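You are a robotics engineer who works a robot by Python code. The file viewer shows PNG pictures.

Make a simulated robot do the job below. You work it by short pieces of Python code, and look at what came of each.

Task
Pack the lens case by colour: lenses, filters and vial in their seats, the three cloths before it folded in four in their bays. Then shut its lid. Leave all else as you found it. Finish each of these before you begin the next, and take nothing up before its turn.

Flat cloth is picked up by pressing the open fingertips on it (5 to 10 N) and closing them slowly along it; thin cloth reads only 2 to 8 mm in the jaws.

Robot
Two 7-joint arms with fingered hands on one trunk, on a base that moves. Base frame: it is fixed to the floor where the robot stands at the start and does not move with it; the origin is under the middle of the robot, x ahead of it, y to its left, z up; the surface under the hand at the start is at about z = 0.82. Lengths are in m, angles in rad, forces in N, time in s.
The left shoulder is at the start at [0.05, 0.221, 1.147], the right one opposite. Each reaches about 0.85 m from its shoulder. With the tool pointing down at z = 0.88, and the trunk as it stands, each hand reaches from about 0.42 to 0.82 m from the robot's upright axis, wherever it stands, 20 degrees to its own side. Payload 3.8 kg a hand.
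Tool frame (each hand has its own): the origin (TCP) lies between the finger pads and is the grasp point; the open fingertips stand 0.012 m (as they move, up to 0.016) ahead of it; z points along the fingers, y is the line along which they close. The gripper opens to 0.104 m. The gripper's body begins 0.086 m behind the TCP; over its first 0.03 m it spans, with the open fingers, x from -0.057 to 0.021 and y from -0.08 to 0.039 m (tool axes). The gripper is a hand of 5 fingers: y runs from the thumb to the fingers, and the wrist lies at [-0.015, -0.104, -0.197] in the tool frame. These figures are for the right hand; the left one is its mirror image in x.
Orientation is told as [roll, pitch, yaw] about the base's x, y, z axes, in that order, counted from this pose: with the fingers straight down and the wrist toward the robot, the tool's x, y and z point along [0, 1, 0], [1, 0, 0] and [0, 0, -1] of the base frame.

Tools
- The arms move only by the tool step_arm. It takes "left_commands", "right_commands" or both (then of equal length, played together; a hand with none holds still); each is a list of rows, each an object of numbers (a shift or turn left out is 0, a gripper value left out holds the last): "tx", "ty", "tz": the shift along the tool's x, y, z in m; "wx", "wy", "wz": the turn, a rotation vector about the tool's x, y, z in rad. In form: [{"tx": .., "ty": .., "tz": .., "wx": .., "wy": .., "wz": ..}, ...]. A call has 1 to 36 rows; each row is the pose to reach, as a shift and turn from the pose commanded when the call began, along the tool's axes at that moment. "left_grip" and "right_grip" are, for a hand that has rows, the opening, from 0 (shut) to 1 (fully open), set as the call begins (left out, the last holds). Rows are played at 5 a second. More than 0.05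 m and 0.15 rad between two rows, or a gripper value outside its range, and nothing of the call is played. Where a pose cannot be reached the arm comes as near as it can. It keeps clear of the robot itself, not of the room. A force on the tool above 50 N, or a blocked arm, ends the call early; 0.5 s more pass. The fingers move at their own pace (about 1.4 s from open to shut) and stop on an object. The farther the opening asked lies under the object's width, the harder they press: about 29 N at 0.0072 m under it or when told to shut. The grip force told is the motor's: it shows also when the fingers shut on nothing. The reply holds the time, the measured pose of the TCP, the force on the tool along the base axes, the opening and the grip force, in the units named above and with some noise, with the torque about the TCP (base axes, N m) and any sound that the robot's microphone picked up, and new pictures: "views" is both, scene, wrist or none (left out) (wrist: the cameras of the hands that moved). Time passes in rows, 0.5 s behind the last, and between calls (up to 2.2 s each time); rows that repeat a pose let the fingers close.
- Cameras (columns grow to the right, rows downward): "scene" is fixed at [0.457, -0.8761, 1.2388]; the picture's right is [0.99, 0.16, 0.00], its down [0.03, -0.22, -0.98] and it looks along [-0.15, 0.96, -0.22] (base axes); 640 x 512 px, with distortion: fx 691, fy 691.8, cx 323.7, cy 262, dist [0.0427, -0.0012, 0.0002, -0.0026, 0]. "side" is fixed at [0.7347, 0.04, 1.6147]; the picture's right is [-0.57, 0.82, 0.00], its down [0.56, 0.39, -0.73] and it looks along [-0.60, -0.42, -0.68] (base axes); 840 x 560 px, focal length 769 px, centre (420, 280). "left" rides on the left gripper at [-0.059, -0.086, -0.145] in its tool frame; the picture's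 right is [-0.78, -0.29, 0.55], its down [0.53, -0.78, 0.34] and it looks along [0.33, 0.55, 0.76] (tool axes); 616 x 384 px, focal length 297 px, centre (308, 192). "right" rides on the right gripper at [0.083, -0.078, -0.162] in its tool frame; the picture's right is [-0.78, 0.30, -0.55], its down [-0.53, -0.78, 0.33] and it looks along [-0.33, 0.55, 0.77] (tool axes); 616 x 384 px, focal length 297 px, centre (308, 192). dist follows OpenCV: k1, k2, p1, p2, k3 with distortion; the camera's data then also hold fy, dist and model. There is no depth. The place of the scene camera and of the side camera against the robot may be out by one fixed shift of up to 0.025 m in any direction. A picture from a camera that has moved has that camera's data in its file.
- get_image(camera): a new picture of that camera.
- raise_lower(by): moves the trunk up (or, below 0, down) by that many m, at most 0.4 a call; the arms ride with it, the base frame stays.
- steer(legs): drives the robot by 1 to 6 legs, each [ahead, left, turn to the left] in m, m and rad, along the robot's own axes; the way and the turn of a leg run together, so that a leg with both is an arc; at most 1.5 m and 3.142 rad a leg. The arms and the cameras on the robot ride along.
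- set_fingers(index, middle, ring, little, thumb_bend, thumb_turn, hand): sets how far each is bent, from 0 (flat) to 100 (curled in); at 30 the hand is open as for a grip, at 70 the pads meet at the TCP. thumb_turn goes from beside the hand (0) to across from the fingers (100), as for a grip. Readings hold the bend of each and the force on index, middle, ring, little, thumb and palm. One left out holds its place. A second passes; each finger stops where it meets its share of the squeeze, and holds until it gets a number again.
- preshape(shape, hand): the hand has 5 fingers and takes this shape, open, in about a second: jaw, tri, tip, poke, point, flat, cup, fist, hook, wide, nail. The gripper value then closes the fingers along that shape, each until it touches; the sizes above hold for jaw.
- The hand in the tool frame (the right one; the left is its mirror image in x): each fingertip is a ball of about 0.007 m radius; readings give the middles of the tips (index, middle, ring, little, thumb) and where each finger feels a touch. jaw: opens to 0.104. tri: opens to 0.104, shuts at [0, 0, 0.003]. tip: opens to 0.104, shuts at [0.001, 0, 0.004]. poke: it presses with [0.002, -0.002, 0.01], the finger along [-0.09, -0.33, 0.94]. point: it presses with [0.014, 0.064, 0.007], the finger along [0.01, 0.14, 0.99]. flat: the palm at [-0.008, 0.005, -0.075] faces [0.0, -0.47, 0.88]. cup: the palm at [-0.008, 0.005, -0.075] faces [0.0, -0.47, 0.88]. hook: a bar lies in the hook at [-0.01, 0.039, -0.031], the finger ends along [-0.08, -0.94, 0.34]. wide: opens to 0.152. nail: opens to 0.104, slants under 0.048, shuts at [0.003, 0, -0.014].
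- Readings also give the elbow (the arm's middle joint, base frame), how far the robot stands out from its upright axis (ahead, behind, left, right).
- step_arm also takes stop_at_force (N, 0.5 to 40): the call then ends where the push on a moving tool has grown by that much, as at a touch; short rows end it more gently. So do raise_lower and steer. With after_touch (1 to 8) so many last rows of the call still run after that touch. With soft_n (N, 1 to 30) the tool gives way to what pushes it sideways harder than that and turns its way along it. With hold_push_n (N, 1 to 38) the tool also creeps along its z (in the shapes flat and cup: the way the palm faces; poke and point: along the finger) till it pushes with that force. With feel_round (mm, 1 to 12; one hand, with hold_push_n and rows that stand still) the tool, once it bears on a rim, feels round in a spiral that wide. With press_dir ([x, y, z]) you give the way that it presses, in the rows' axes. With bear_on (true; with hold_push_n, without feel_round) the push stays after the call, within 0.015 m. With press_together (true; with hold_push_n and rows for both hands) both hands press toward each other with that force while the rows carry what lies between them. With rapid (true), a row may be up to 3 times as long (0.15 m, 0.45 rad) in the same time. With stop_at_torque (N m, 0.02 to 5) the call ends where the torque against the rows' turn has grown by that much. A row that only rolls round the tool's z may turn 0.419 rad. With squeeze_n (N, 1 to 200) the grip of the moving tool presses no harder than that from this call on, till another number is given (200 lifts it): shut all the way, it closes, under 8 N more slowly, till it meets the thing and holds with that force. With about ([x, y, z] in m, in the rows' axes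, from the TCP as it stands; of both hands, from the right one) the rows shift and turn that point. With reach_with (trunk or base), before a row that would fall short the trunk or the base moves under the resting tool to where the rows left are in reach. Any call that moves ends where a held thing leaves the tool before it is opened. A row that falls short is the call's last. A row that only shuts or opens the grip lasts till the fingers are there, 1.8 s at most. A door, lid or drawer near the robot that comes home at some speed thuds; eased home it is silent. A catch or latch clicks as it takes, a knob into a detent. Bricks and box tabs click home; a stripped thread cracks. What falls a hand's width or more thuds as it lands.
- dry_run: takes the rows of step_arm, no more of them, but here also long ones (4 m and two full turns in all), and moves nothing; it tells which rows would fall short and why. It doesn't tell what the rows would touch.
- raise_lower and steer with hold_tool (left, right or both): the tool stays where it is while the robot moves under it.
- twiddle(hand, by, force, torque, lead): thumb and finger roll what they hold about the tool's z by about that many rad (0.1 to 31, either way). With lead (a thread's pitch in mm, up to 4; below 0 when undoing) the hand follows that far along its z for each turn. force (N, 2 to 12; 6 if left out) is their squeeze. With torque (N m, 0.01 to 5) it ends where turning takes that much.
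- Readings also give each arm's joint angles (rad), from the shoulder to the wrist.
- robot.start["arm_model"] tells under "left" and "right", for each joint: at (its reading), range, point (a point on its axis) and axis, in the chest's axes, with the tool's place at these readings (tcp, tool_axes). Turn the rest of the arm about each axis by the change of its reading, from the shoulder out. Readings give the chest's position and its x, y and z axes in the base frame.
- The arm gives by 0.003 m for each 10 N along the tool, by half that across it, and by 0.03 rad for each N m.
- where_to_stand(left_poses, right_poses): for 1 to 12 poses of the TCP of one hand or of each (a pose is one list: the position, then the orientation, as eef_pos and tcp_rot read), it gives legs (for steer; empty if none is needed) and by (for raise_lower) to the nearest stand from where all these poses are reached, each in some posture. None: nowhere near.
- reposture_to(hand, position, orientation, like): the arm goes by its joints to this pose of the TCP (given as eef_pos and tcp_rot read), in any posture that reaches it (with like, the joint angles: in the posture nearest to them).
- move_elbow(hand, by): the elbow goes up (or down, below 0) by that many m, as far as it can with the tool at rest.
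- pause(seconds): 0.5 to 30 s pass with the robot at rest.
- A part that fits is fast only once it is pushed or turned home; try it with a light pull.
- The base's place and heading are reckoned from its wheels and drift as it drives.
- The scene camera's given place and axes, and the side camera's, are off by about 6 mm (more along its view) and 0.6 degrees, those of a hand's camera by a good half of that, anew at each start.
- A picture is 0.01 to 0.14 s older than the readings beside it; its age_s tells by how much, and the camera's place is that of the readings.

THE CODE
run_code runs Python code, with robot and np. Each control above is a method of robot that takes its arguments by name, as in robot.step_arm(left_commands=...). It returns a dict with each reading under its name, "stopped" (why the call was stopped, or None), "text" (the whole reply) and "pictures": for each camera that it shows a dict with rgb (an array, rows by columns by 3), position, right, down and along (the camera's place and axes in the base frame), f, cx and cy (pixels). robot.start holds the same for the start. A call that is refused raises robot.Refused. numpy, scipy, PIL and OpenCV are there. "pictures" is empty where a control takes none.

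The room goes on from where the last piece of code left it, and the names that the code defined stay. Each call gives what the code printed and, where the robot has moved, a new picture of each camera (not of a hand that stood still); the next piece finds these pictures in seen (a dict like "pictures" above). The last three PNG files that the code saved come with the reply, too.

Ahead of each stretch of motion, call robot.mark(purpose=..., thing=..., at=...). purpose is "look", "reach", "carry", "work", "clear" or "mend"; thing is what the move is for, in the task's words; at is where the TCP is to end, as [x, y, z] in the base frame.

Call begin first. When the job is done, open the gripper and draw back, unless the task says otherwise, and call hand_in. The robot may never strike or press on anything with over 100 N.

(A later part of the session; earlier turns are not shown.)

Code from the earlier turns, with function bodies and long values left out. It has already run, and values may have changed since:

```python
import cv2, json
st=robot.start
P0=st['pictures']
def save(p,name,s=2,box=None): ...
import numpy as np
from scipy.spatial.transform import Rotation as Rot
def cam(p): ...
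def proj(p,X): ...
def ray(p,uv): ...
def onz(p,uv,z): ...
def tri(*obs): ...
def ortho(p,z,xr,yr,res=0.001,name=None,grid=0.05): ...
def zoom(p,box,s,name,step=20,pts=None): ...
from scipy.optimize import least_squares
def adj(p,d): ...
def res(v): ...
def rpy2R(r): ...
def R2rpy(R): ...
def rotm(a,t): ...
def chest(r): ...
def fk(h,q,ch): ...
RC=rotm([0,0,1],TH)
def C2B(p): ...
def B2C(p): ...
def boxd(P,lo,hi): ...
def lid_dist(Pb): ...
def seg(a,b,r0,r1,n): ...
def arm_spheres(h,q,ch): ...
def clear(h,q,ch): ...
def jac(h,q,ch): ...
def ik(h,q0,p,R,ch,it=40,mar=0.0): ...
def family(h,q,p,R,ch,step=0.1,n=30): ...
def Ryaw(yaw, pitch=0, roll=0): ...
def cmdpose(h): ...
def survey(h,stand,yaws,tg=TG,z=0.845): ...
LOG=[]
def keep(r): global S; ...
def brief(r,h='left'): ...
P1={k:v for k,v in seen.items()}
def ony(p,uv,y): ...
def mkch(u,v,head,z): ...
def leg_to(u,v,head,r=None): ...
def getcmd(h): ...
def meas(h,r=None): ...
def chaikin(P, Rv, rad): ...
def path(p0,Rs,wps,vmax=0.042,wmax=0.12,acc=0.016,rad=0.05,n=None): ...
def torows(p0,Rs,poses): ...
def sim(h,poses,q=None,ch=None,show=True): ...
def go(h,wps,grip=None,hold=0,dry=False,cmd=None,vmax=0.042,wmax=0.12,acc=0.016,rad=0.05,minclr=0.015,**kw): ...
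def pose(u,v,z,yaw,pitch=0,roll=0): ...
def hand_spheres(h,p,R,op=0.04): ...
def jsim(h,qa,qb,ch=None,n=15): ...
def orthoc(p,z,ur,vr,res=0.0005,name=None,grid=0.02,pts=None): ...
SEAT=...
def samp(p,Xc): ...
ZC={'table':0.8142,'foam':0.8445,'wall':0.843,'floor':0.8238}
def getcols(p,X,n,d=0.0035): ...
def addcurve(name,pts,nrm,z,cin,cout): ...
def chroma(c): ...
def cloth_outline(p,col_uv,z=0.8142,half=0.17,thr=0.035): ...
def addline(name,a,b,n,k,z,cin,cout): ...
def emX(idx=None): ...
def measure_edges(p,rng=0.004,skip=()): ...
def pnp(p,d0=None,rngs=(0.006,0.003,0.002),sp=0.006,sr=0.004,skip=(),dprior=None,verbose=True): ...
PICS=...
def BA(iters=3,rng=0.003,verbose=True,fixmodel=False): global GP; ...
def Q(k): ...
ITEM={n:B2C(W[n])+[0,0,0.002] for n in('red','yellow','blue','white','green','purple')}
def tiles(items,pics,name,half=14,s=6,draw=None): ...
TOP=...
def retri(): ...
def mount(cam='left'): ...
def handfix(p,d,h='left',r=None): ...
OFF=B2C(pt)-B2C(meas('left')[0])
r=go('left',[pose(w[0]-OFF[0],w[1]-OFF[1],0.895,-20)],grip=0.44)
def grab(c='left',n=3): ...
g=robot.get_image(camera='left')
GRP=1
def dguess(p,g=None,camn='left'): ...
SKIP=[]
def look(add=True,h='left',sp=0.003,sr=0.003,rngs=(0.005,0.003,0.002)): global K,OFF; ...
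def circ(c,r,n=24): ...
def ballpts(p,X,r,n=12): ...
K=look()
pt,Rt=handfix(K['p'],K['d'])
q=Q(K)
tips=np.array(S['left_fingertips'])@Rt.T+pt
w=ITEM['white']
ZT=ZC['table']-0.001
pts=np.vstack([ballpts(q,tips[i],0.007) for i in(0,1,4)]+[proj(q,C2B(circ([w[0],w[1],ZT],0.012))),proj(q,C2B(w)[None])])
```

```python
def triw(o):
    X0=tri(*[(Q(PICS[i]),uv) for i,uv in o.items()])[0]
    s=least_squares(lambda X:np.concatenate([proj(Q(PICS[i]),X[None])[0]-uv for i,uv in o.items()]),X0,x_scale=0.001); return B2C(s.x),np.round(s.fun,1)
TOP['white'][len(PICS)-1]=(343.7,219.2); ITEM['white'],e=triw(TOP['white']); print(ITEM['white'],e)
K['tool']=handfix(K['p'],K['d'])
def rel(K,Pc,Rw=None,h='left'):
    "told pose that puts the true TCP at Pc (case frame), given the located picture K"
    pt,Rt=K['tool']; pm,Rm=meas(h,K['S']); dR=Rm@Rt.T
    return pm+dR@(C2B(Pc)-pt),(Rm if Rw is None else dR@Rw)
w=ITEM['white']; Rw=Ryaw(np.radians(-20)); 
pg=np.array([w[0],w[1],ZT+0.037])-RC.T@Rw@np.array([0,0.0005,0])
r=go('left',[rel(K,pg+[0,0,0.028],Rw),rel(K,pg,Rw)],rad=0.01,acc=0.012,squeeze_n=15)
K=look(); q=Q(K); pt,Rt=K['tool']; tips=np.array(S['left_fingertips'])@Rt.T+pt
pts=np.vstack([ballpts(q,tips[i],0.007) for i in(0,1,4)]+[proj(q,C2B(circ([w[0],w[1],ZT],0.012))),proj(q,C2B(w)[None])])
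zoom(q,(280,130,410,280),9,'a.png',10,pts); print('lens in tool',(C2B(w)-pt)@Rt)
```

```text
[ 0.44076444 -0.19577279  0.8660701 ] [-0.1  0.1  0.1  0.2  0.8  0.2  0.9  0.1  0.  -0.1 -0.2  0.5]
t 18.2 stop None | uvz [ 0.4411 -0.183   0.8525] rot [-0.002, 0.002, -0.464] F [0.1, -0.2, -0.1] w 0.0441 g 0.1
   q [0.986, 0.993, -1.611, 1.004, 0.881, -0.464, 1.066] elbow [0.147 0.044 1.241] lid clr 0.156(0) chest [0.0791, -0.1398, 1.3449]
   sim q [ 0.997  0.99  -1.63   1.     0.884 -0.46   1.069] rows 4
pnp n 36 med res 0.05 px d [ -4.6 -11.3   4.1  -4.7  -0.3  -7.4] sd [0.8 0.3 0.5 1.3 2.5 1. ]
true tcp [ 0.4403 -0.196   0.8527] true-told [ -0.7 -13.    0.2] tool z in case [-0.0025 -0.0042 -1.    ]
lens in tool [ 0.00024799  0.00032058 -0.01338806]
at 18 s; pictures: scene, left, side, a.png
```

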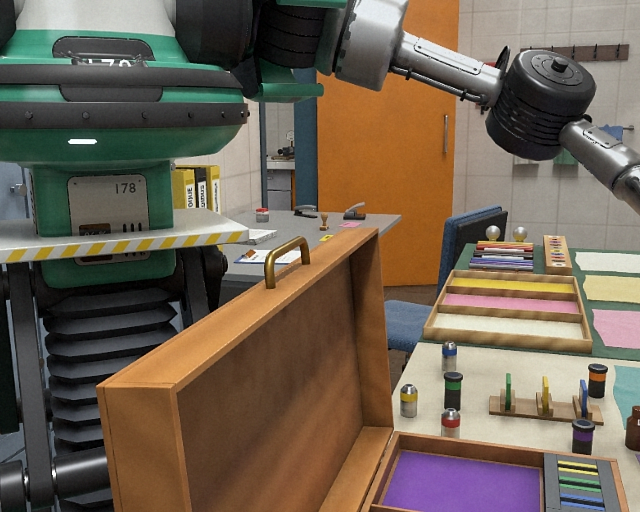

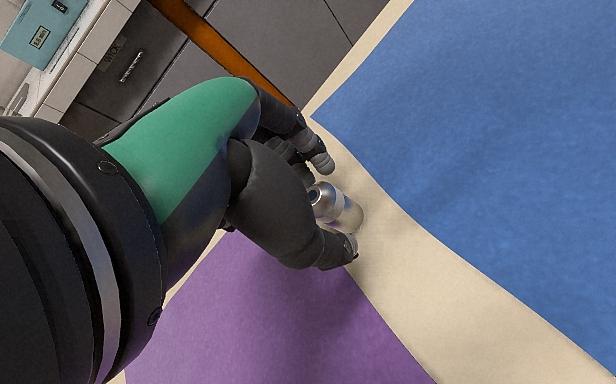

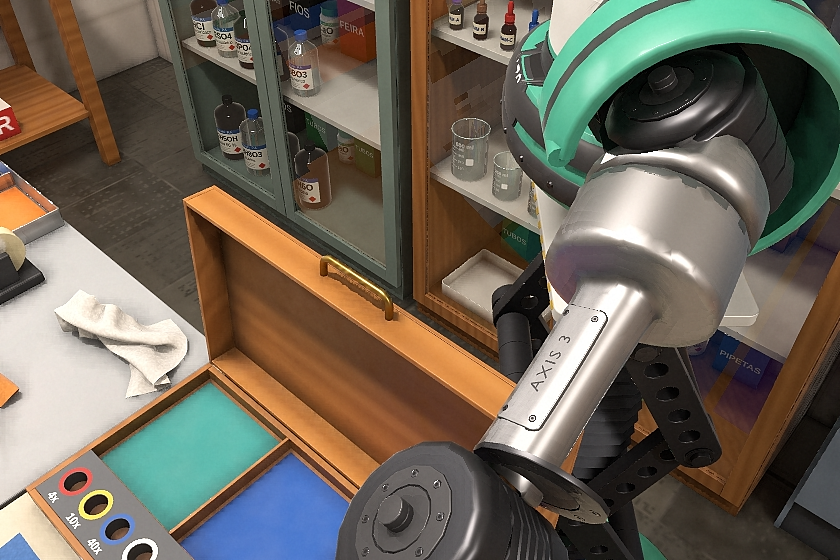

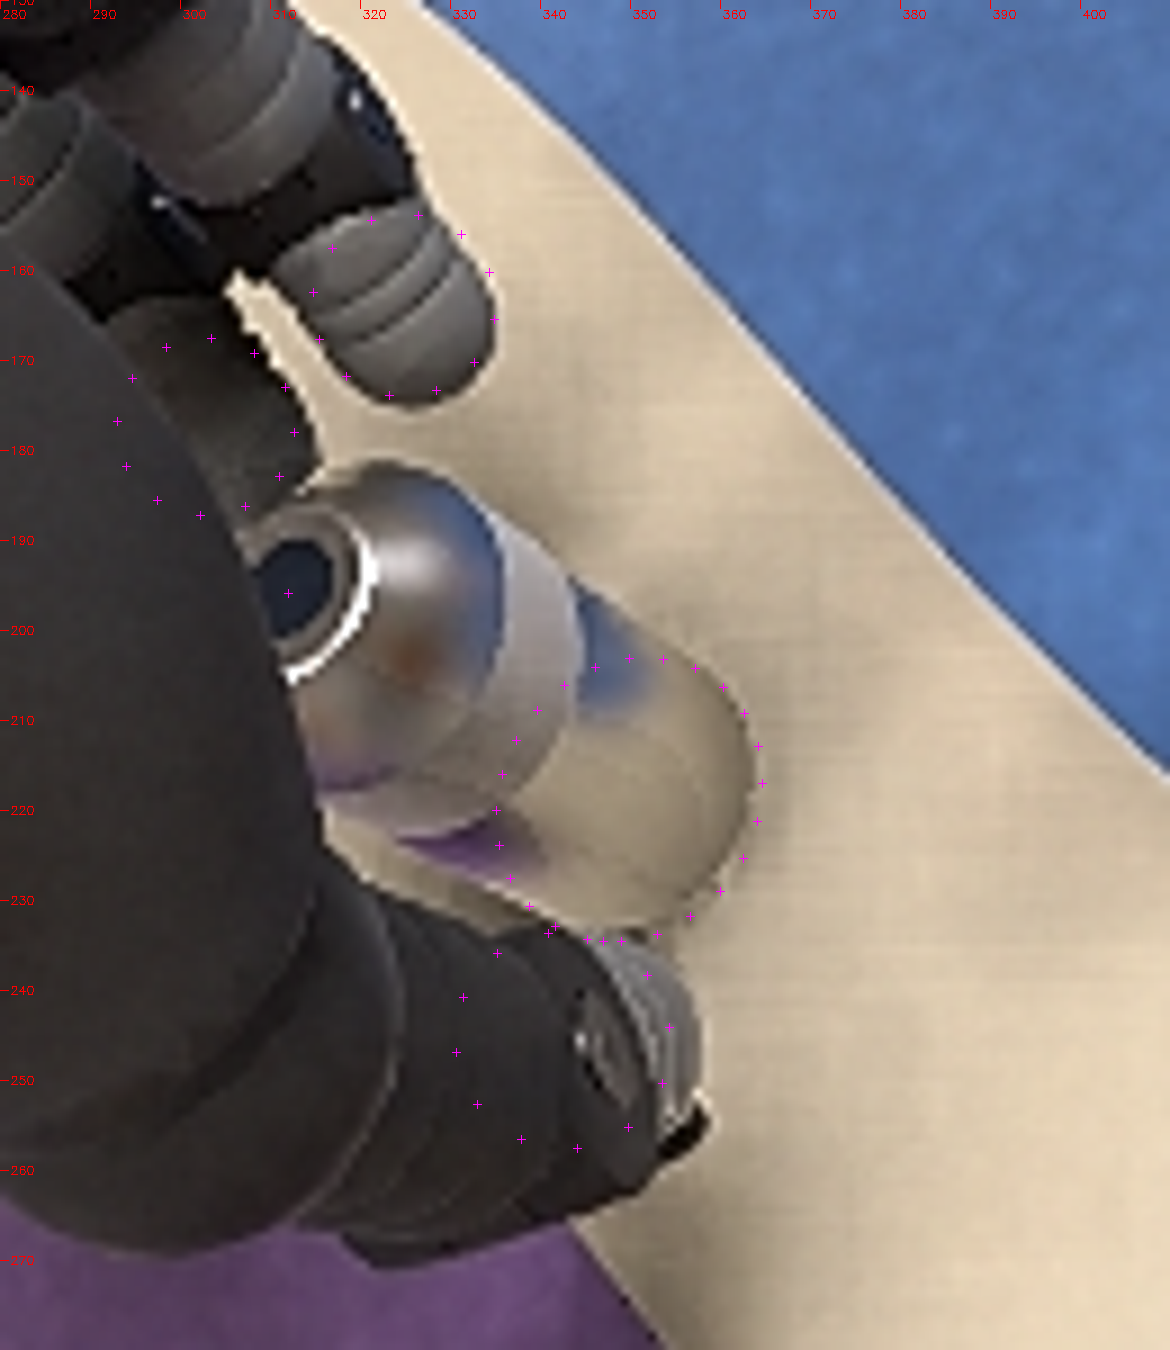

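```python
Kpre=K
def grip(h,g,n=1,**kw):
    r=keep(robot.step_arm(**{h+'_commands':[{'tx':0.0}]*n,h+'_grip':float(g)},**kw)); brief(r,h); print('   tips',r[h+'_fingertips'],'ff',r[h+'_finger forces']); return r
r=grip('left',0,squeeze_n=15); print(r['text'])
K=look(False); q=Q(K); pt,Rt=K['tool']; tips=np.array(S['left_fingertips'])@Rt.T+pt
pts=np.vstack([ballpts(q,tips[i],0.007) for i in(0,1,4)]+[proj(q,C2B(circ([w[0],w[1],ZT],0.0117))),proj(q,C2B(w)[None])])
zoom(q,(280,150,390,250),11,'a.png',10,pts); print('lens in tool',(C2B(w)-pt)@Rt)
```

```text
t 20.1 stop None | uvz [ 0.4412 -0.1828  0.8523] rot [0.0, 0.0, -0.464] F [0.0, 0.0, 0.3] w 0.0164 g 15.0
   q [0.986, 0.993, -1.611, 1.004, 0.88, -0.464, 1.068] elbow [0.147 0.044 1.241] lid clr 0.156(0) chest [0.0793, -0.1398, 1.3449]
   tips [[-0.0082, 0.013, 0.0041], [0.0079, 0.0142, 0.0041], [0.0238, -0.0068, -0.0596], [0.0355, -0.0069, -0.0651], [0.0004, -0.0172, 0.0028]] ff [6.6, 7.8, 0.0, 0.0, 13.8, 0.1]
t: 20.1
left_eef_pos: [0.8193, -0.3011, 0.8523]
left_tcp_rot: [0.0, 0.0, -0.464]
left_contact_force: [0.0, 0.0, 0.3]
left_mean force: [0.08, -0.16, 0.34]
left_ft_torque: [0.01, 0.0, 0.01]
left_width: 0.0164
left_gripper_force: 15.0
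left_shape: tri
left_bend: [65.0, 65.0, 98.0, 99.0, 62.0, 100.0]
left_finger forces: [6.6, 7.8, 0.0, 0.0, 13.8, 0.1]
left_fingertips: [[-0.0082, 0.013, 0.0041], [0.0079, 0.0142, 0.0041], [0.0238, -0.0068, -0.0596], [0.0355, -0.0069, -0.0651], [0.0004, -0.0172, 0.0028]]
left_touch: [[-0.0069, 0.01, 0.0044], [0.0062, 0.0102, 0.0037], -, -, [-0.0003, -0.0119, 0.0029]]
left_joint angles: [0.986, 0.993, -1.611, 1.004, 0.88, -0.464, 1.068]
left_elbow: [0.5569, -0.0381, 1.2409]
right_eef_pos: [-0.0249, -0.7216, 1.3835]
right_tcp_rot: [0.008, -0.002, -0.951]
right_contact_force: [0.1, -0.3, 0.1]
right_mean force: [0.09, -0.13, 0.17]
right_ft_torque: [0.03, 0.02, 0.01]
right_width: 0.1036
right_gripper_force: 0.1
right_shape: jaw
right_bend: [30.0, 30.0, 30.0, 30.0, 30.0, 97.0]
right_finger forces: [0.0, 0.0, 0.1, 0.0, 0.1, 0.1]
right_fingertips: [[0.0061, 0.0581, 0.0028], [-0.0111, 0.0589, 0.0039], [-0.0276, 0.0591, 0.0009], [-0.0432, 0.0567, -0.0186], [0.0, -0.0592, 0.0018]]
right_joint angles: [0.468, 1.709, 0.171, 1.859, 1.707, -1.513, 0.311]
right_elbow: [-0.311, -0.4709, 1.3982]
left joints allow a turn about the tool's z of: [0.175, -1.047]
trunk travel left (down, up): [-0.415, 0.041]
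robot x, y, heading: [0.0954, -0.1604, -0.96]
stands out: [0.58, 0.36, 0.58, 0.58]
chest position: [0.0793, -0.1398, 1.3449]
chest axes: [[0.5763, -0.8172, -0.0057], [0.8172, 0.5763, -0.0001], [0.0034, -0.0046, 1.0]]
pnp n 37 med res 0.06 px d [ -4.7 -11.4   4.1  -4.8  -0.3  -7.5] sd [0.8 0.3 0.5 1.3 2.4 1. ]
true tcp [ 0.4405 -0.196   0.8525] true-told [ -0.8 -13.1   0.2] tool z in case [ 1.e-04 -3.e-03 -1.e+00]
lens in tool [ 0.00025474  0.00024379 -0.01361703]
at 20 s; pictures: scene, left, side, a.png
```

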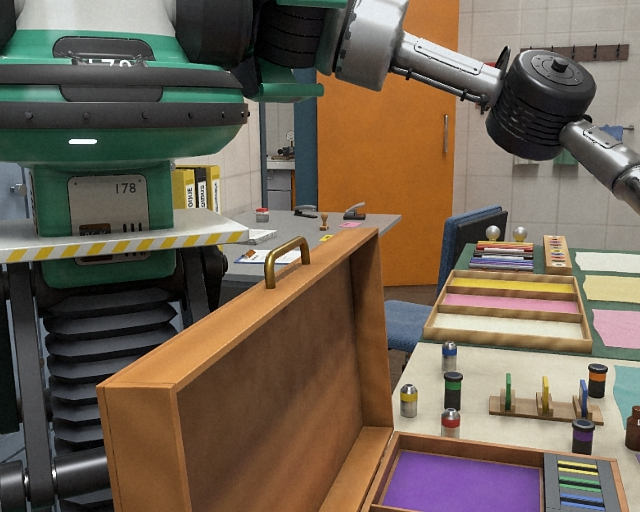

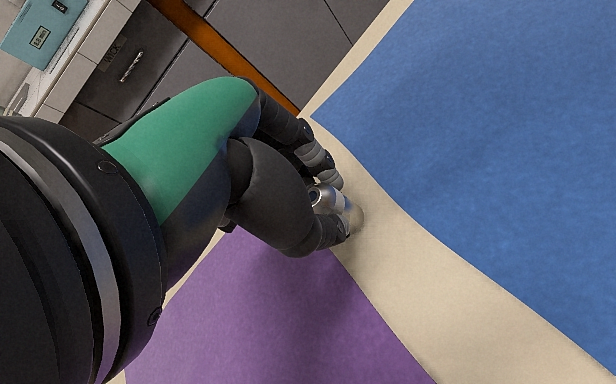

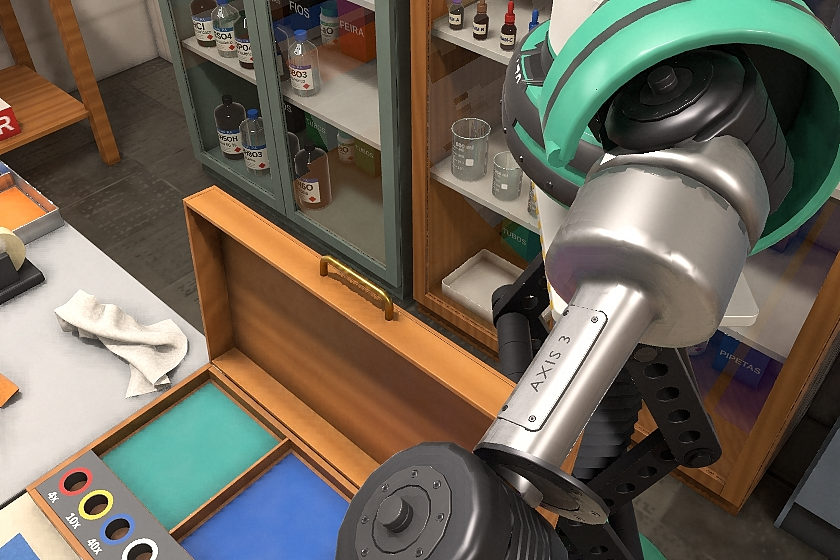

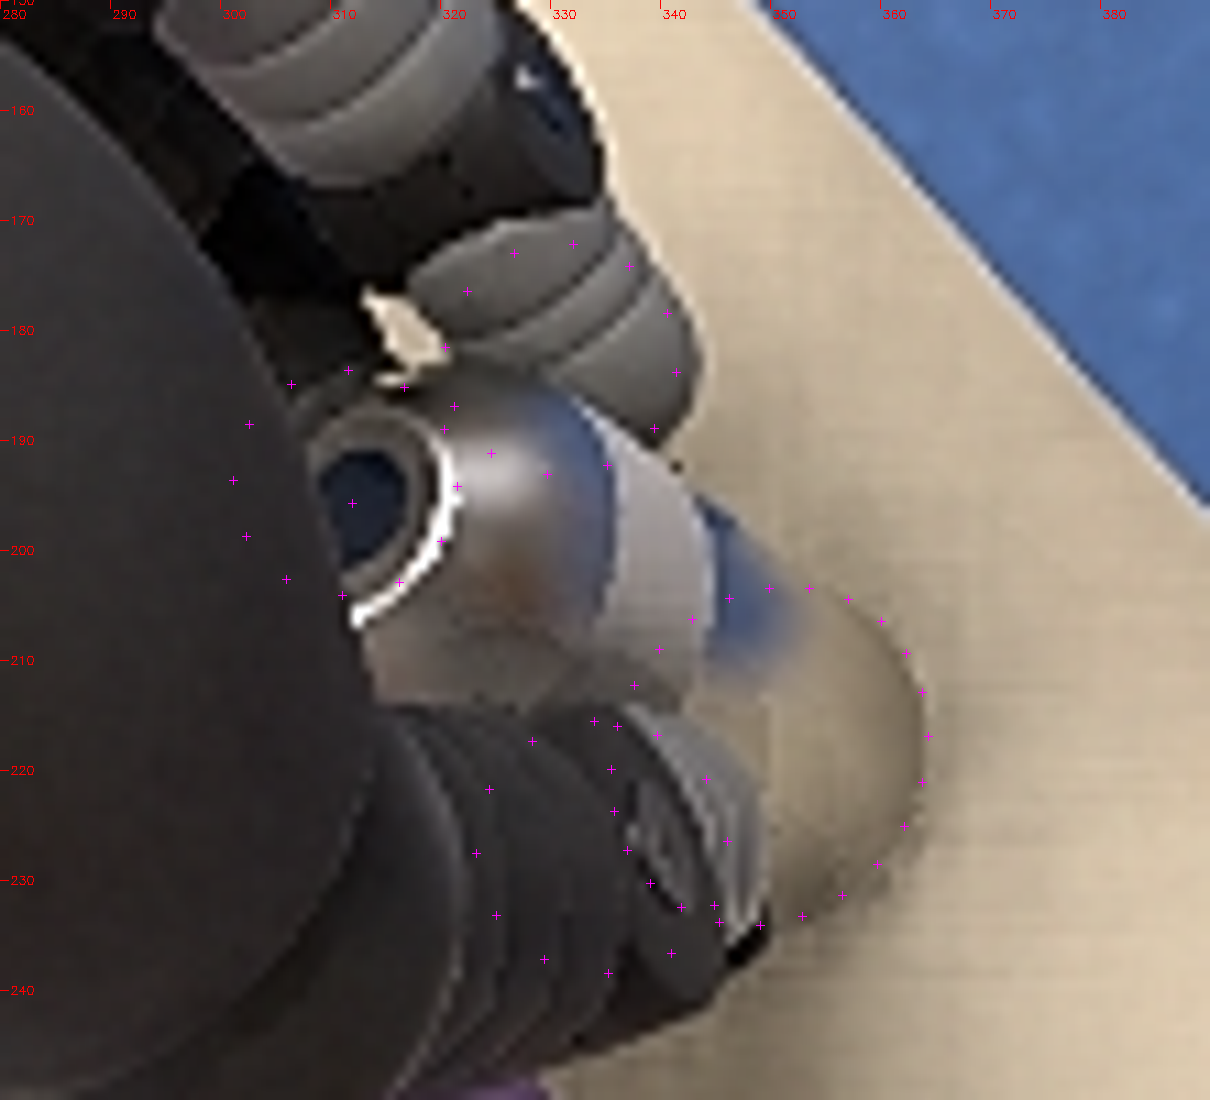

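```python
print(r['left_touch'])
BOT=(C2B([w[0],w[1],ZT])-pt)@Rt; print(BOT)
ZF=ZC['foam']; RS=Ryaw(np.radians(-30))
def told(Pc,Rw,off): return C2B(np.array(Pc)-off),rotm([0,0,1],0.0115)@Rw
OFFS=np.array([-0.004,-0.009,0.0003])
s_=SEAT['white']; tgt=s_+[0,0,0.012]-RC.T@RS@BOT
p0,R_0=meas('left')
wps=[(p0+[0,0,0.065],R_0),told(tgt+[0,0,0.022],RS,OFFS),told(tgt,RS,OFFS)]
o=go('left',wps,dry=True,rad=0.04)
robot.mark(purpose='carry',thing='white 100x lens',at=list(map(float,told(tgt-[0,0,0.032],RS,OFFS)[0])))
r=go('left',wps,rad=0.04,minclr=0.04)
K=look(); 
def showhold(K,BOT,seat,r=0.0117,name='a.png',rh=0.0128):
    q=Q(K); pt,Rt=K['tool']; b=B2C(pt+Rt@BOT)
    print('bottom-seat mm',np.round((b-seat)*1e3,1))
    zoom(q,(290,160,410,270),10,name,10,np.vstack([proj(q,C2B(circ(b,r))),proj(q,C2B(circ(seat,rh,12)))])); return b
showhold(K,BOT,s_); print(r['left_touch'])
```

```text
[[-0.0069, 0.01, 0.0044], [0.0062, 0.0102, 0.0037], None, None, [-0.0003, -0.0119, 0.0029]]
[0.00039687 0.00018707 0.03712129]
sim: n 11 min clr 0.087 (sph 47) row 10 max err 0.0000 q end [ 1.    0.95 -1.61  1.74  0.41 -1.02  1.56] elbow end [0.148 0.033 1.239]
every row is in reach
t 22.8 stop None | uvz [ 0.2153 -0.3258  0.8944] rot [0.0, -0.004, -0.641] F [-0.2, 0.2, -1.1] w 0.0147 g 14.9
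   q [1.005, 0.953, -1.618, 1.742, 0.398, -1.016, 1.571] elbow [0.148 0.032 1.241] lid clr 0.087(47) chest [0.0795, -0.1399, 1.3464]
   sim q [ 1.004  0.955 -1.61   1.744  0.406 -1.018  1.559] rows 11
pnp n 134 med res 0.14 px d [-7.2 -6.5  3.2 -4.4 -5.  -7. ] sd [0.2 0.3 0.2 0.9 1.3 0.6]
true tcp [ 0.2119 -0.3345  0.8943] true-told [-3.4 -8.7 -0.1] tool z in case [ 0.0085 -0.0039 -1.    ]
bottom-seat mm [ 1.2 -0.  10.9]
[[-0.0065, 0.0098, 0.0031], [0.0074, 0.0102, 0.0039], None, None, [-0.0006, -0.0121, 0.0034]]
at 23 s; pictures: scene, left, side, a.png
```

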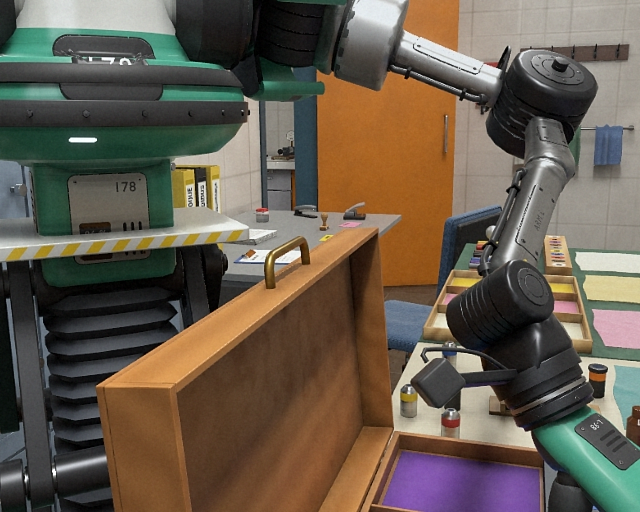

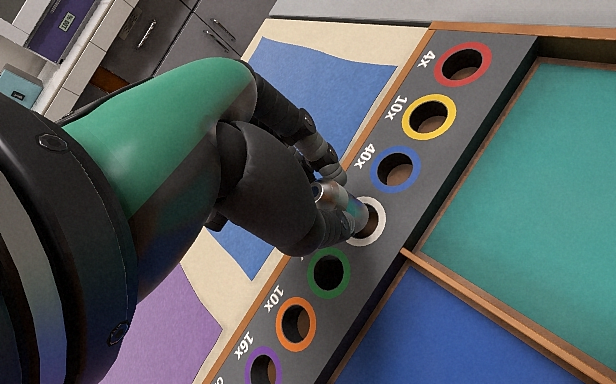

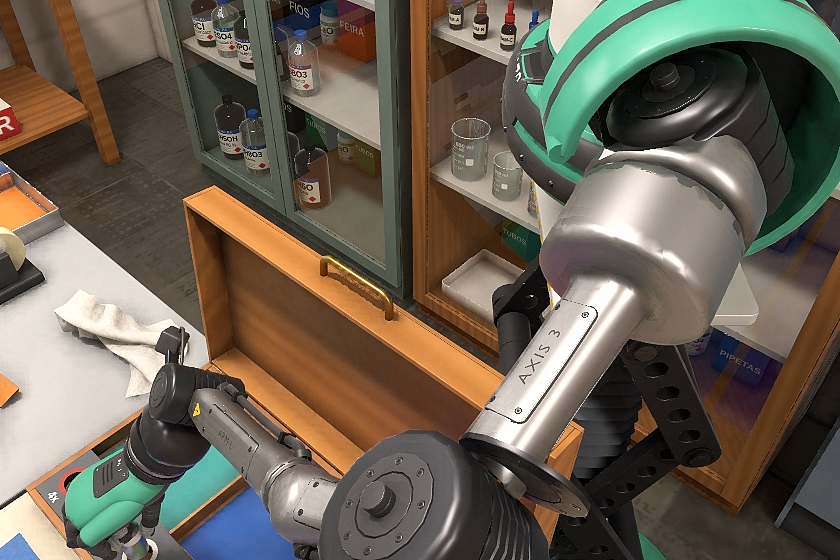

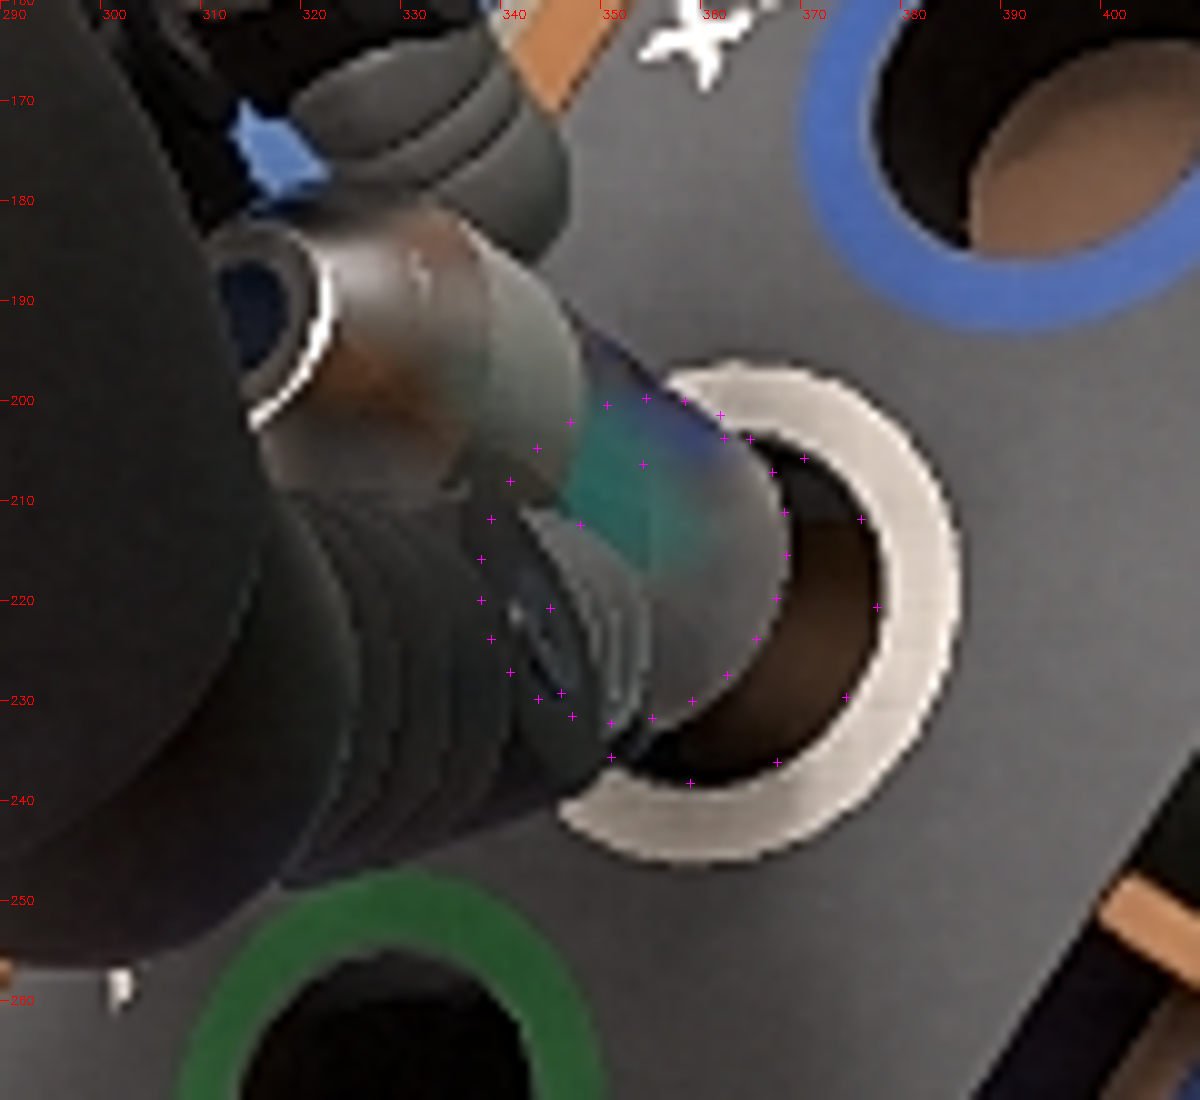

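```python
def camtool(p,r,h='left'):
    pt_,Rt_=meas(h,r); c,Rc=cam(p); return np.round((c-pt_)@Rt_,4),np.round(Rc@Rt_,3).ravel(),r[h+'_joint angles'][5:],p['f'],p['cx'],p['cy']
print(camtool(P0['left'],st)); print(camtool(P1['left'],LOG[0]))
for k in PICS[7:]: print(camtool(k['p'],k['S']))
print({a:b for a,b in K['p'].items() if a not in('rgb','_f')})
```

```text
(array([-0.0595, -0.0867, -0.1443]), array([-0.781, -0.293,  0.552,  0.53 , -0.779,  0.336,  0.332,  0.554,
        0.763]), [-2.004, 0.93], 297.3, 308.0, 192.0)
(array([-0.0661, -0.0835, -0.1489]), array([-0.78 , -0.294,  0.553,  0.531, -0.779,  0.334,  0.333,  0.554,
        0.763]), [-1.976, 0.721], 297.3, 308.0, 192.0)
(array([-0.0594, -0.0974, -0.1508]), array([-0.779, -0.288,  0.557,  0.528, -0.78 ,  0.335,  0.338,  0.555,
        0.76 ]), [-0.536, 1.016], 297.3, 308.0, 192.0)
(array([-0.059 , -0.0954, -0.1483]), array([-0.778, -0.288,  0.558,  0.529, -0.78 ,  0.335,  0.338,  0.556,
        0.759]), [-0.464, 1.066], 297.3, 308.0, 192.0)
(array([-0.0532, -0.0899, -0.1389]), array([-0.779, -0.288,  0.556,  0.526, -0.783,  0.332,  0.34 ,  0.551,
        0.762]), [-1.016, 1.571], 297.3, 308.0, 192.0)
{'position': array([ 0.4724, -0.4019,  1.0329]), 'right': array([-0.6948, -0.4541, -0.5576]), 'down': array([-0.3121,  0.889 , -0.335 ]), 'along': array([ 0.6479, -0.0588, -0.7595]), 'f': 297.3, 'cx': 308.0, 'cy': 192.0, 'age_s': 0.029}
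at 23 s; pictures: none, as the robot has not moved
```

```python
def run(h,poses,grip=None,cmd=None,**kw):
    p0,Rs=cmd or getcmd(h); a={h+'_commands':torows(p0,Rs,poses)}
    if grip is not None: a[h+'_grip']=float(grip)
    r=keep(robot.step_arm(**a,**kw)); brief(r,h); return r
def insert(K,BOT,seat,Rw,depth,h='left',f=5):
    hs=[0.007,0.003,0.0008,-0.001,-0.003,-0.007,-0.012,-depth+0.004,-depth+0.001,-depth]
    hs=[a for i,a in enumerate(hs) if a>=-depth and (i==0 or a<min(hs[:i]))]
    return run(h,[rel(K,seat+[0,0,a]-RC.T@Rw@BOT,Rw,h) for a in hs],stop_at_force=f)
r=insert(K,BOT,s_,RS,0.0205); print(r['left_touch'],r['left_ft_torque'])
K=look(); showhold(K,BOT,s_);
```

```text
t 25.0 stop None | uvz [ 0.2152 -0.326   0.8634] rot [0.0, 0.005, -0.64] F [-0.1, 0.2, 0.8] w 0.0147 g 15.2
   q [0.955, 0.902, -1.62, 1.649, 0.361, -0.965, 1.592] elbow [0.143 0.022 1.226] lid clr 0.086(47) chest [0.0791, -0.1399, 1.3464]
[[-0.006, 0.0103, 0.0035], [0.0068, 0.0102, 0.0037], None, None, [-0.0004, -0.012, 0.0028]] [0.03, 0.01, 0.01]
pnp n 113 med res 0.13 px d [-7.3 -6.5  3.2 -4.8 -5.2 -7.6] sd [0.3 0.2 0.2 0.9 1.6 0.7]
true tcp [ 0.2118 -0.3348  0.8632] true-told [-3.4 -8.8 -0.2] tool z in case [ 9.e-04  2.e-04 -1.e+00]
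bottom-seat mm [  0.8  -0.1 -20.2]
at 25 s; pictures: scene, left, side, a.png
```

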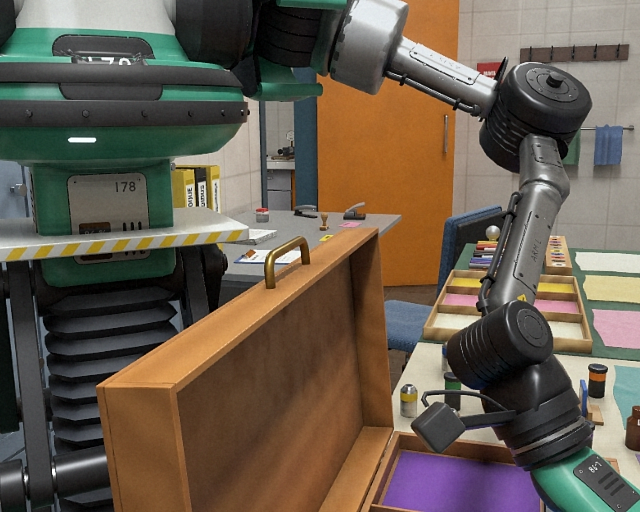

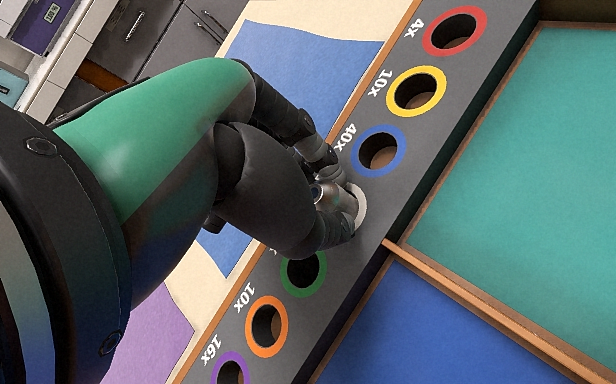

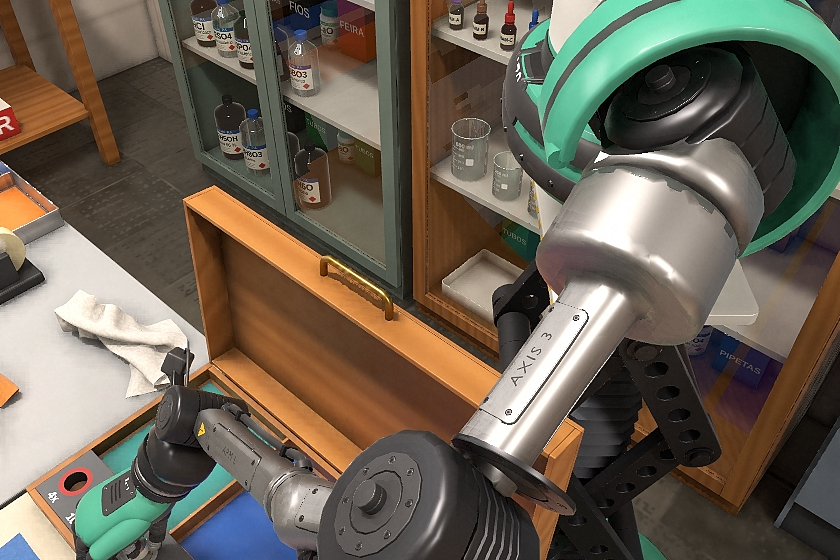

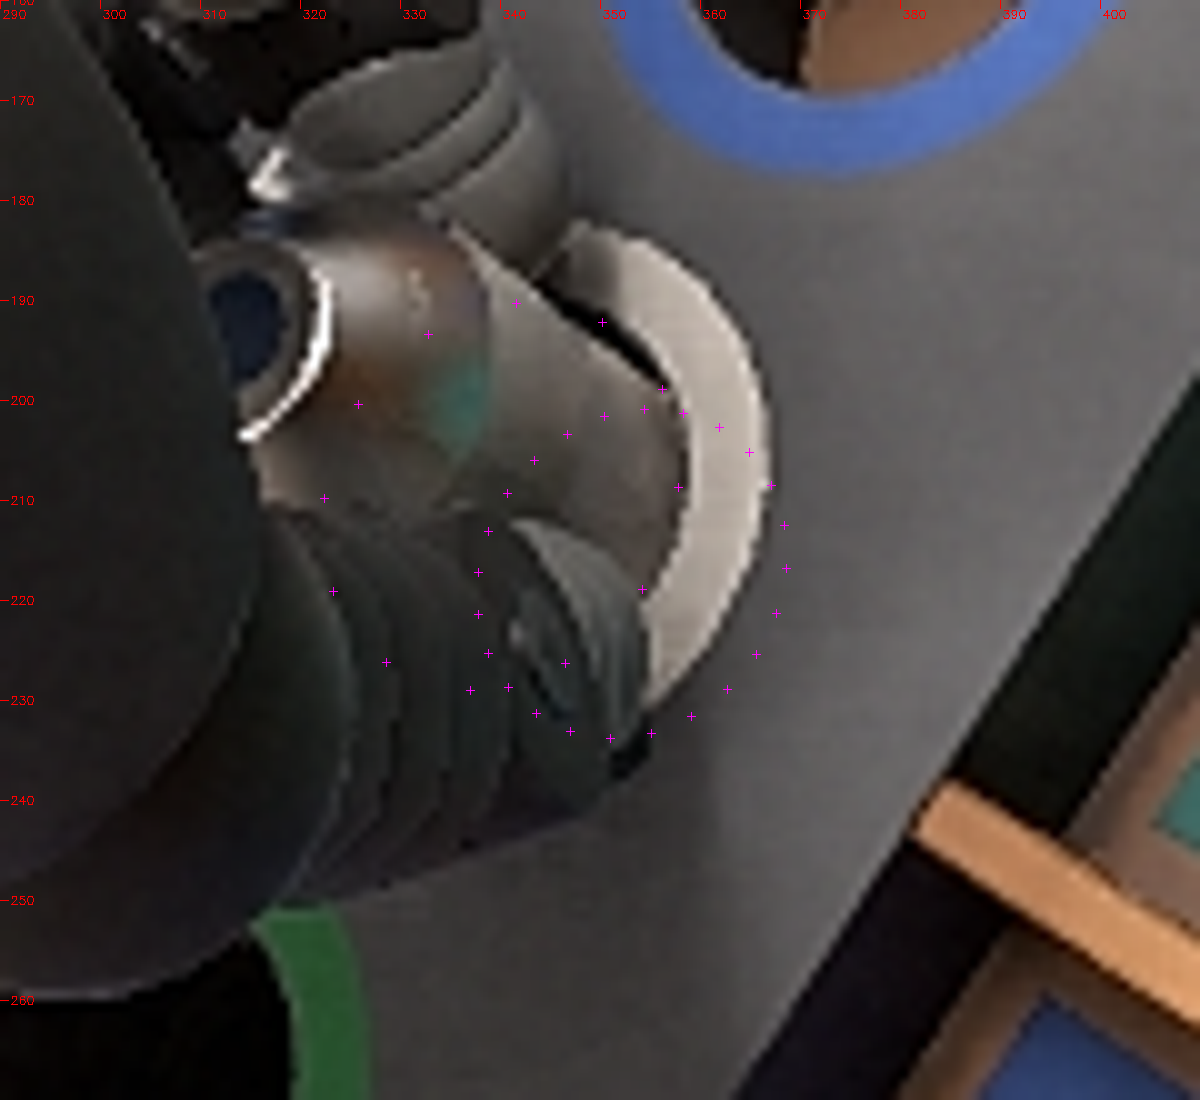

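```python
BA(2,0.002,False); print({k:round(v,4) for k,v in ZC.items()},np.round(mount()*1e3,1),[round(GP[('odo',1,a)]*1e3,1) for a in range(3)])
ZT=ZC['table']-0.001; ZF=ZC['foam']
def told(Pc,Rw,extra=(0,0,0)):
    o=[GP[('odo',GRP,a)] for a in range(3)]; X=C2B(np.array(Pc,float)-np.array(extra)); Rz=rotm([0,0,1],-o[2]); c=np.array([0.1,-0.1,0])
    return c+Rz@(X-np.array([o[0],o[1],0])-c),Rz@Rw
retri(); ITEM['white']=w
def fl(x): return list(map(float,x))
GH={'white':0.037,'purple':0.031,'red':0.030,'yellow':0.032,'blue':0.035,'green':0.038,'orange':0.035,'brown':0.034}
def release(h='left',g=0.40,thing=''):
    p0,R_=meas(h); robot.mark(purpose='clear',thing=thing,at=fl(p0)); return grip(h,g)
def approach(n,yaw,thing,via=(),dry=False,zc=0.925,minclr=0.025):
    it=ITEM[n]; Rw=Ryaw(np.radians(yaw)); p0,R_0=meas('left'); up=p0.copy(); up[2]=zc
    hz=it[2]+0.027
    wps=[(up,R_0)]+list(via)+[told([it[0],it[1],max(zc,hz+0.02)],Rw),told([it[0],it[1],hz],Rw)]
    if dry: return go('left',wps,dry=True,rad=0.045)
    robot.mark(purpose='reach',thing=thing,at=fl(told([it[0],it[1],ZT+GH[n]],Rw)[0]))
    return go('left',wps,rad=0.045,grip=0.44,minclr=minclr)
def findtop(K,n,rad=0.008):
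    q=Q(K); it=ITEM[n]; res=0.0002
    im=orthoc(q,it[2],(it[0]-0.016,it[0]+0.016),(it[1]-0.016,it[1]+0.016),res,None,0).astype(float)
    m=((im[...,2]-im[...,0]>14)&(im.sum(-1)<290)&(im[...,1]>=im[...,0])).astype(np.uint8); m=cv2.morphologyEx(m,cv2.MORPH_OPEN,np.ones((5,5)))
    k,lab,stt,cen=cv2.connectedComponentsWithStats(m); 
    if k<2: print('no top'); return None
    i=1+int(np.argmin(np.linalg.norm(cen[1:]-80,axis=1)+1000*(stt[1:,4]<300)))
    P=np.array([it[0]+0.016-cen[i,1]*res,it[1]+0.016-cen[i,0]*res,it[2]]); print('top',np.round(P,4),'shift mm',np.round((P-it)*1e3,1),'size mm',stt[i,2:4]*res*1e3); return P
def showpick(K,n,r=0.0117,P=None):
    q=Q(K); it=ITEM[n] if P is None else P; c=proj(q,C2B(it)[None])[0].astype(int)
    zoom(q,(c[0]-50,c[1]-45,c[0]+70,c[1]+55),8,'a.png',10,np.vstack([proj(q,C2B(circ([it[0],it[1],ZT],r))),proj(q,C2B(it)[None])]))
approach('purple',-45,'',dry=True)
release(thing='white 100x lens')
approach('purple',-45,'purple 16x eyepiece lens')
K=look(); P=findtop(K,'purple'); showpick(K,'purple',0.0115)
```

```text
{'table': np.float64(0.8164), 'foam': np.float64(0.8465), 'wall': np.float64(0.8451), 'floor': np.float64(0.8257)} [ 0.2 -0.5 -4.7  0.2 -3.3 -6.5] [np.float64(0.0), np.float64(-1.9), np.float64(-12.7)]
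red [0.0619 0.0553 0.8571] h 0.0417 [0.4 0.3 0.1]
yellow [-0.0022  0.1124  0.8602] h 0.0447 [0.1 0.1]
blue [0.0329 0.3012 0.864 ] h 0.0486 [0.6 0.5 0.1]
white [ 0.4399 -0.1952  0.8668] h 0.0513 [0.4 0.9 1.1 1.5 0.6 1.1]
green [0.0546 0.1483 0.8684] h 0.0530 [0.3 0.2 0.1]
purple [0.2228 0.0625 0.8562] h 0.0408 [0.6 0.4 0.2 0.5 0.2]
orange [0.2538 0.2538 0.8619] h 0.0465 [0.6 0.6]
brown [0.285  0.0953 0.8762] h 0.0608 [0.5 0.4 0.5]
sim: n 14 min clr 0.086 (sph 47) row 0 max err 0.0000 q end [ 1.38  2.03 -2.35  1.87 -0.32  0.    1.62] elbow end [-0.     0.268  1.347]
every row is in reach
t 26.7 stop None | uvz [ 0.2152 -0.3261  0.8631] rot [0.0, 0.005, -0.64] F [-0.1, -0.3, 0.1] w 0.0406 g 0.0
   q [0.955, 0.901, -1.62, 1.649, 0.36, -0.965, 1.592] elbow [0.143 0.022 1.226] lid clr 0.086(47) chest [0.0792, -0.1399, 1.3464]
   tips [[-0.0101, 0.028, 0.0047], [0.0078, 0.0273, 0.0037], [0.0253, -0.0067, -0.0571], [0.0368, -0.0089, -0.0621], [-0.0002, -0.0289, 0.0022]] ff [0.0, 0.0, 0.1, 0.0, 0.0, 0.1]
t 30.0 stop None | uvz [0.2202 0.07   0.8831] rot [0.002, 0.0, -0.904] F [0.0, -0.1, -0.1] w 0.0437 g 0.2
   q [1.381, 2.028, -2.346, 1.878, -0.253, -0.003, 1.552] elbow [-1.000e-03  2.680e-01  1.347e+00] lid clr 0.106(47) chest [0.0792, -0.14, 1.3464]
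   sim q [ 1.384  2.028 -2.348  1.875 -0.319 -0.     1.618] rows 14
pnp n 98 med res 0.13 px d [ 2.2 -5.2  0.6 -4.3 -0.2 -7. ] sd [0.4 0.4 0.3 1.1 1.5 1. ]
true tcp [0.2254 0.0634 0.8799] true-told [ 5.3 -6.6 -3.2] tool z in case [ 0.e+00  8.e-04 -1.e+00]
top [0.2225 0.0617 0.8562] shift mm [-0.3 -0.7  0. ] size mm [15.6 15.2]
at 30 s; pictures: scene, left, side, a.png
```

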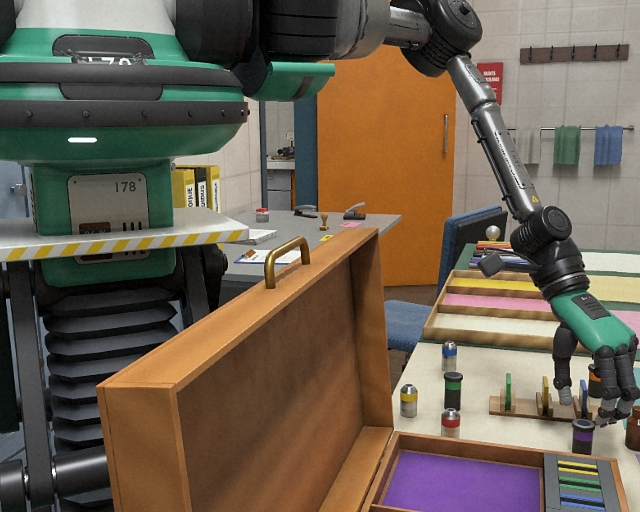

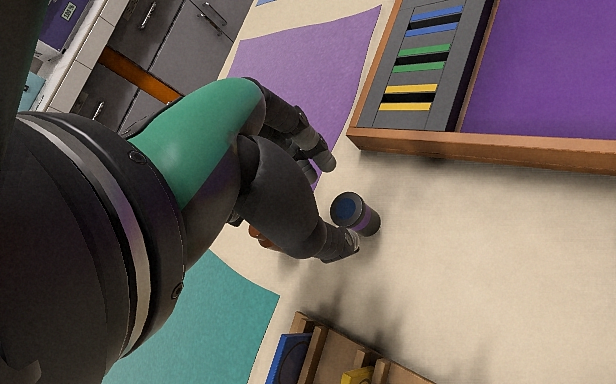

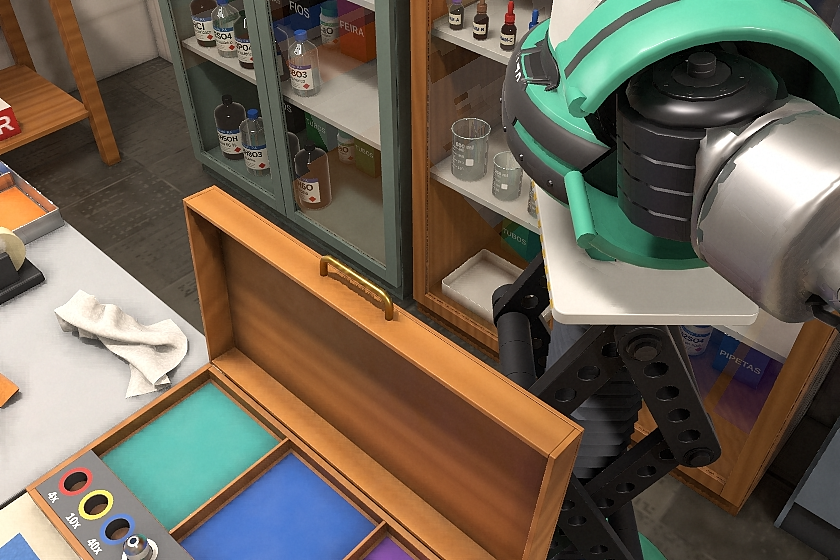

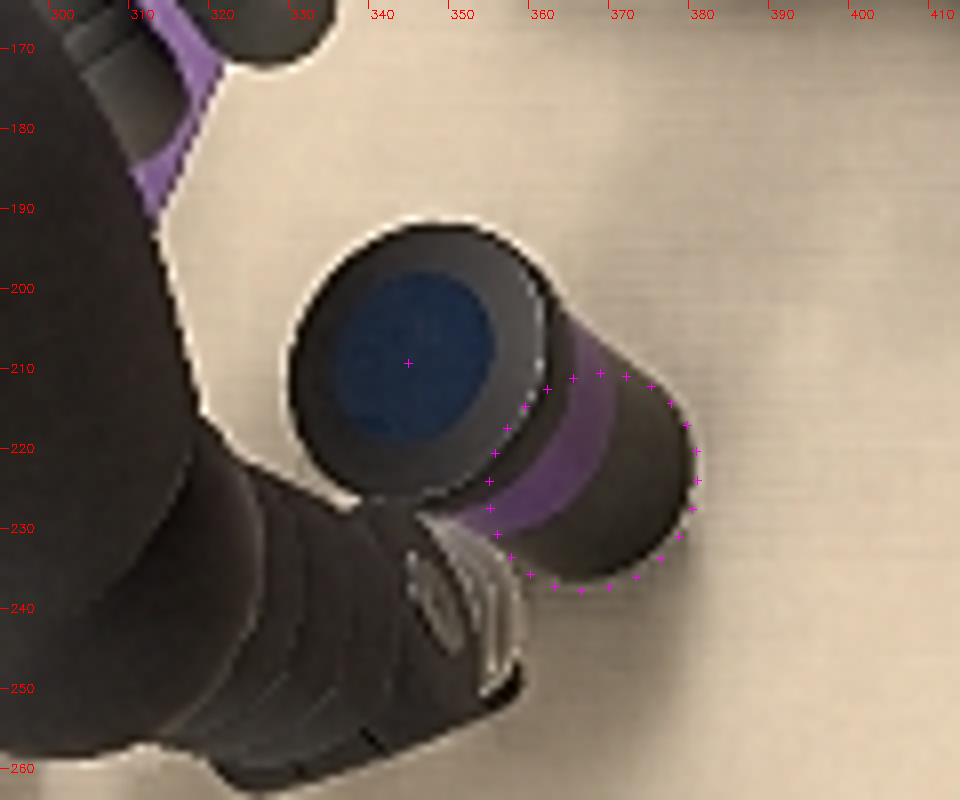

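```python
ZT=ZC['table']-0.0003
def touchcentre(r,h='left',rad=0.0118):
    T=[t for t in r[h+'_touch'] if t is not None]
    if len(T)<3: return None
    T=np.array(T); s=least_squares(lambda c:np.linalg.norm(T[:,:2]-c,axis=1)-rad,np.zeros(2)); return np.r_[s.x,T[:,2].mean()]
def take(n,P,yaw,r_=0.0117,sq=15):
    global BOT,K
    Rw=Ryaw(np.radians(yaw)); pg=np.array([P[0],P[1],ZT+GH[n]])
    h0=B2C(K['tool'][0])[2]-pg[2]
    go('left',[rel(K,pg+[0,0,max(h0-0.012,0.01)],Rw),rel(K,pg,Rw)],rad=0.01,acc=0.012,minclr=0.015)
    r=grip('left',0,squeeze_n=sq); K=look(False); pt,Rt=K['tool']
    BOT=(C2B([P[0],P[1],ZT])-pt)@Rt; print('bottom in tool (if unmoved)',np.round(BOT*1e3,1),'touch centre',touchcentre(r,rad=r_),r['left_touch'])
    showpick(K,n,r_,P); return r
r=take('purple',P,-45,0.0115)
```

```text
t 34.8 stop None | uvz [0.2173 0.0688 0.8501] rot [0.001, -0.002, -0.901] F [-0.2, -0.3, -0.1] w 0.0437 g 0.0
   q [0.75, 1.768, -1.995, 1.798, -1.398, -0.325, 2.93] elbow [0.07  0.22  1.359] lid clr 0.100(47) chest [0.0795, -0.1402, 1.3449]
   sim q [ 1.598  2.009 -2.566  1.8   -0.661 -0.016  1.91 ] rows 3
t 36.9 stop None | uvz [0.2172 0.0683 0.8506] rot [0.001, -0.002, -0.901] F [0.2, -0.2, -0.2] w 0.0129 g 10.5
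   q [0.752, 1.768, -1.991, 1.799, -1.391, -0.321, 2.923] elbow [0.07  0.22  1.359] lid clr 0.100(47) chest [0.0791, -0.1397, 1.3449]
   tips [[-0.0085, 0.0113, 0.0035], [0.0088, 0.0142, 0.0035], [0.0241, -0.0069, -0.0614], [0.0368, -0.0075, -0.0675], [0.0004, -0.0181, 0.003]] ff [5.0, 6.6, 0.1, 0.1, 10.7, 0.0]
pnp n 74 med res 0.12 px d [  1.1  -4.7   1.  -12.5  -0.3  -9.4] sd [0.3 0.4 0.3 1.1 1.3 1.1]
true tcp [0.2214 0.0605 0.8482] true-told [ 4.3 -7.9 -2.4] tool z in case [ 0.0018 -0.0094 -1.    ]
bottom in tool (if unmoved) [ 1.8 -0.4 32. ] touch centre [ 0.00360914 -0.00123319  0.00376667] [[-0.0044, 0.007, 0.004], [0.0061, 0.0093, 0.0038], None, None, [0.0013, -0.0118, 0.0035]]
at 37 s; pictures: scene, left, side, a.png
```

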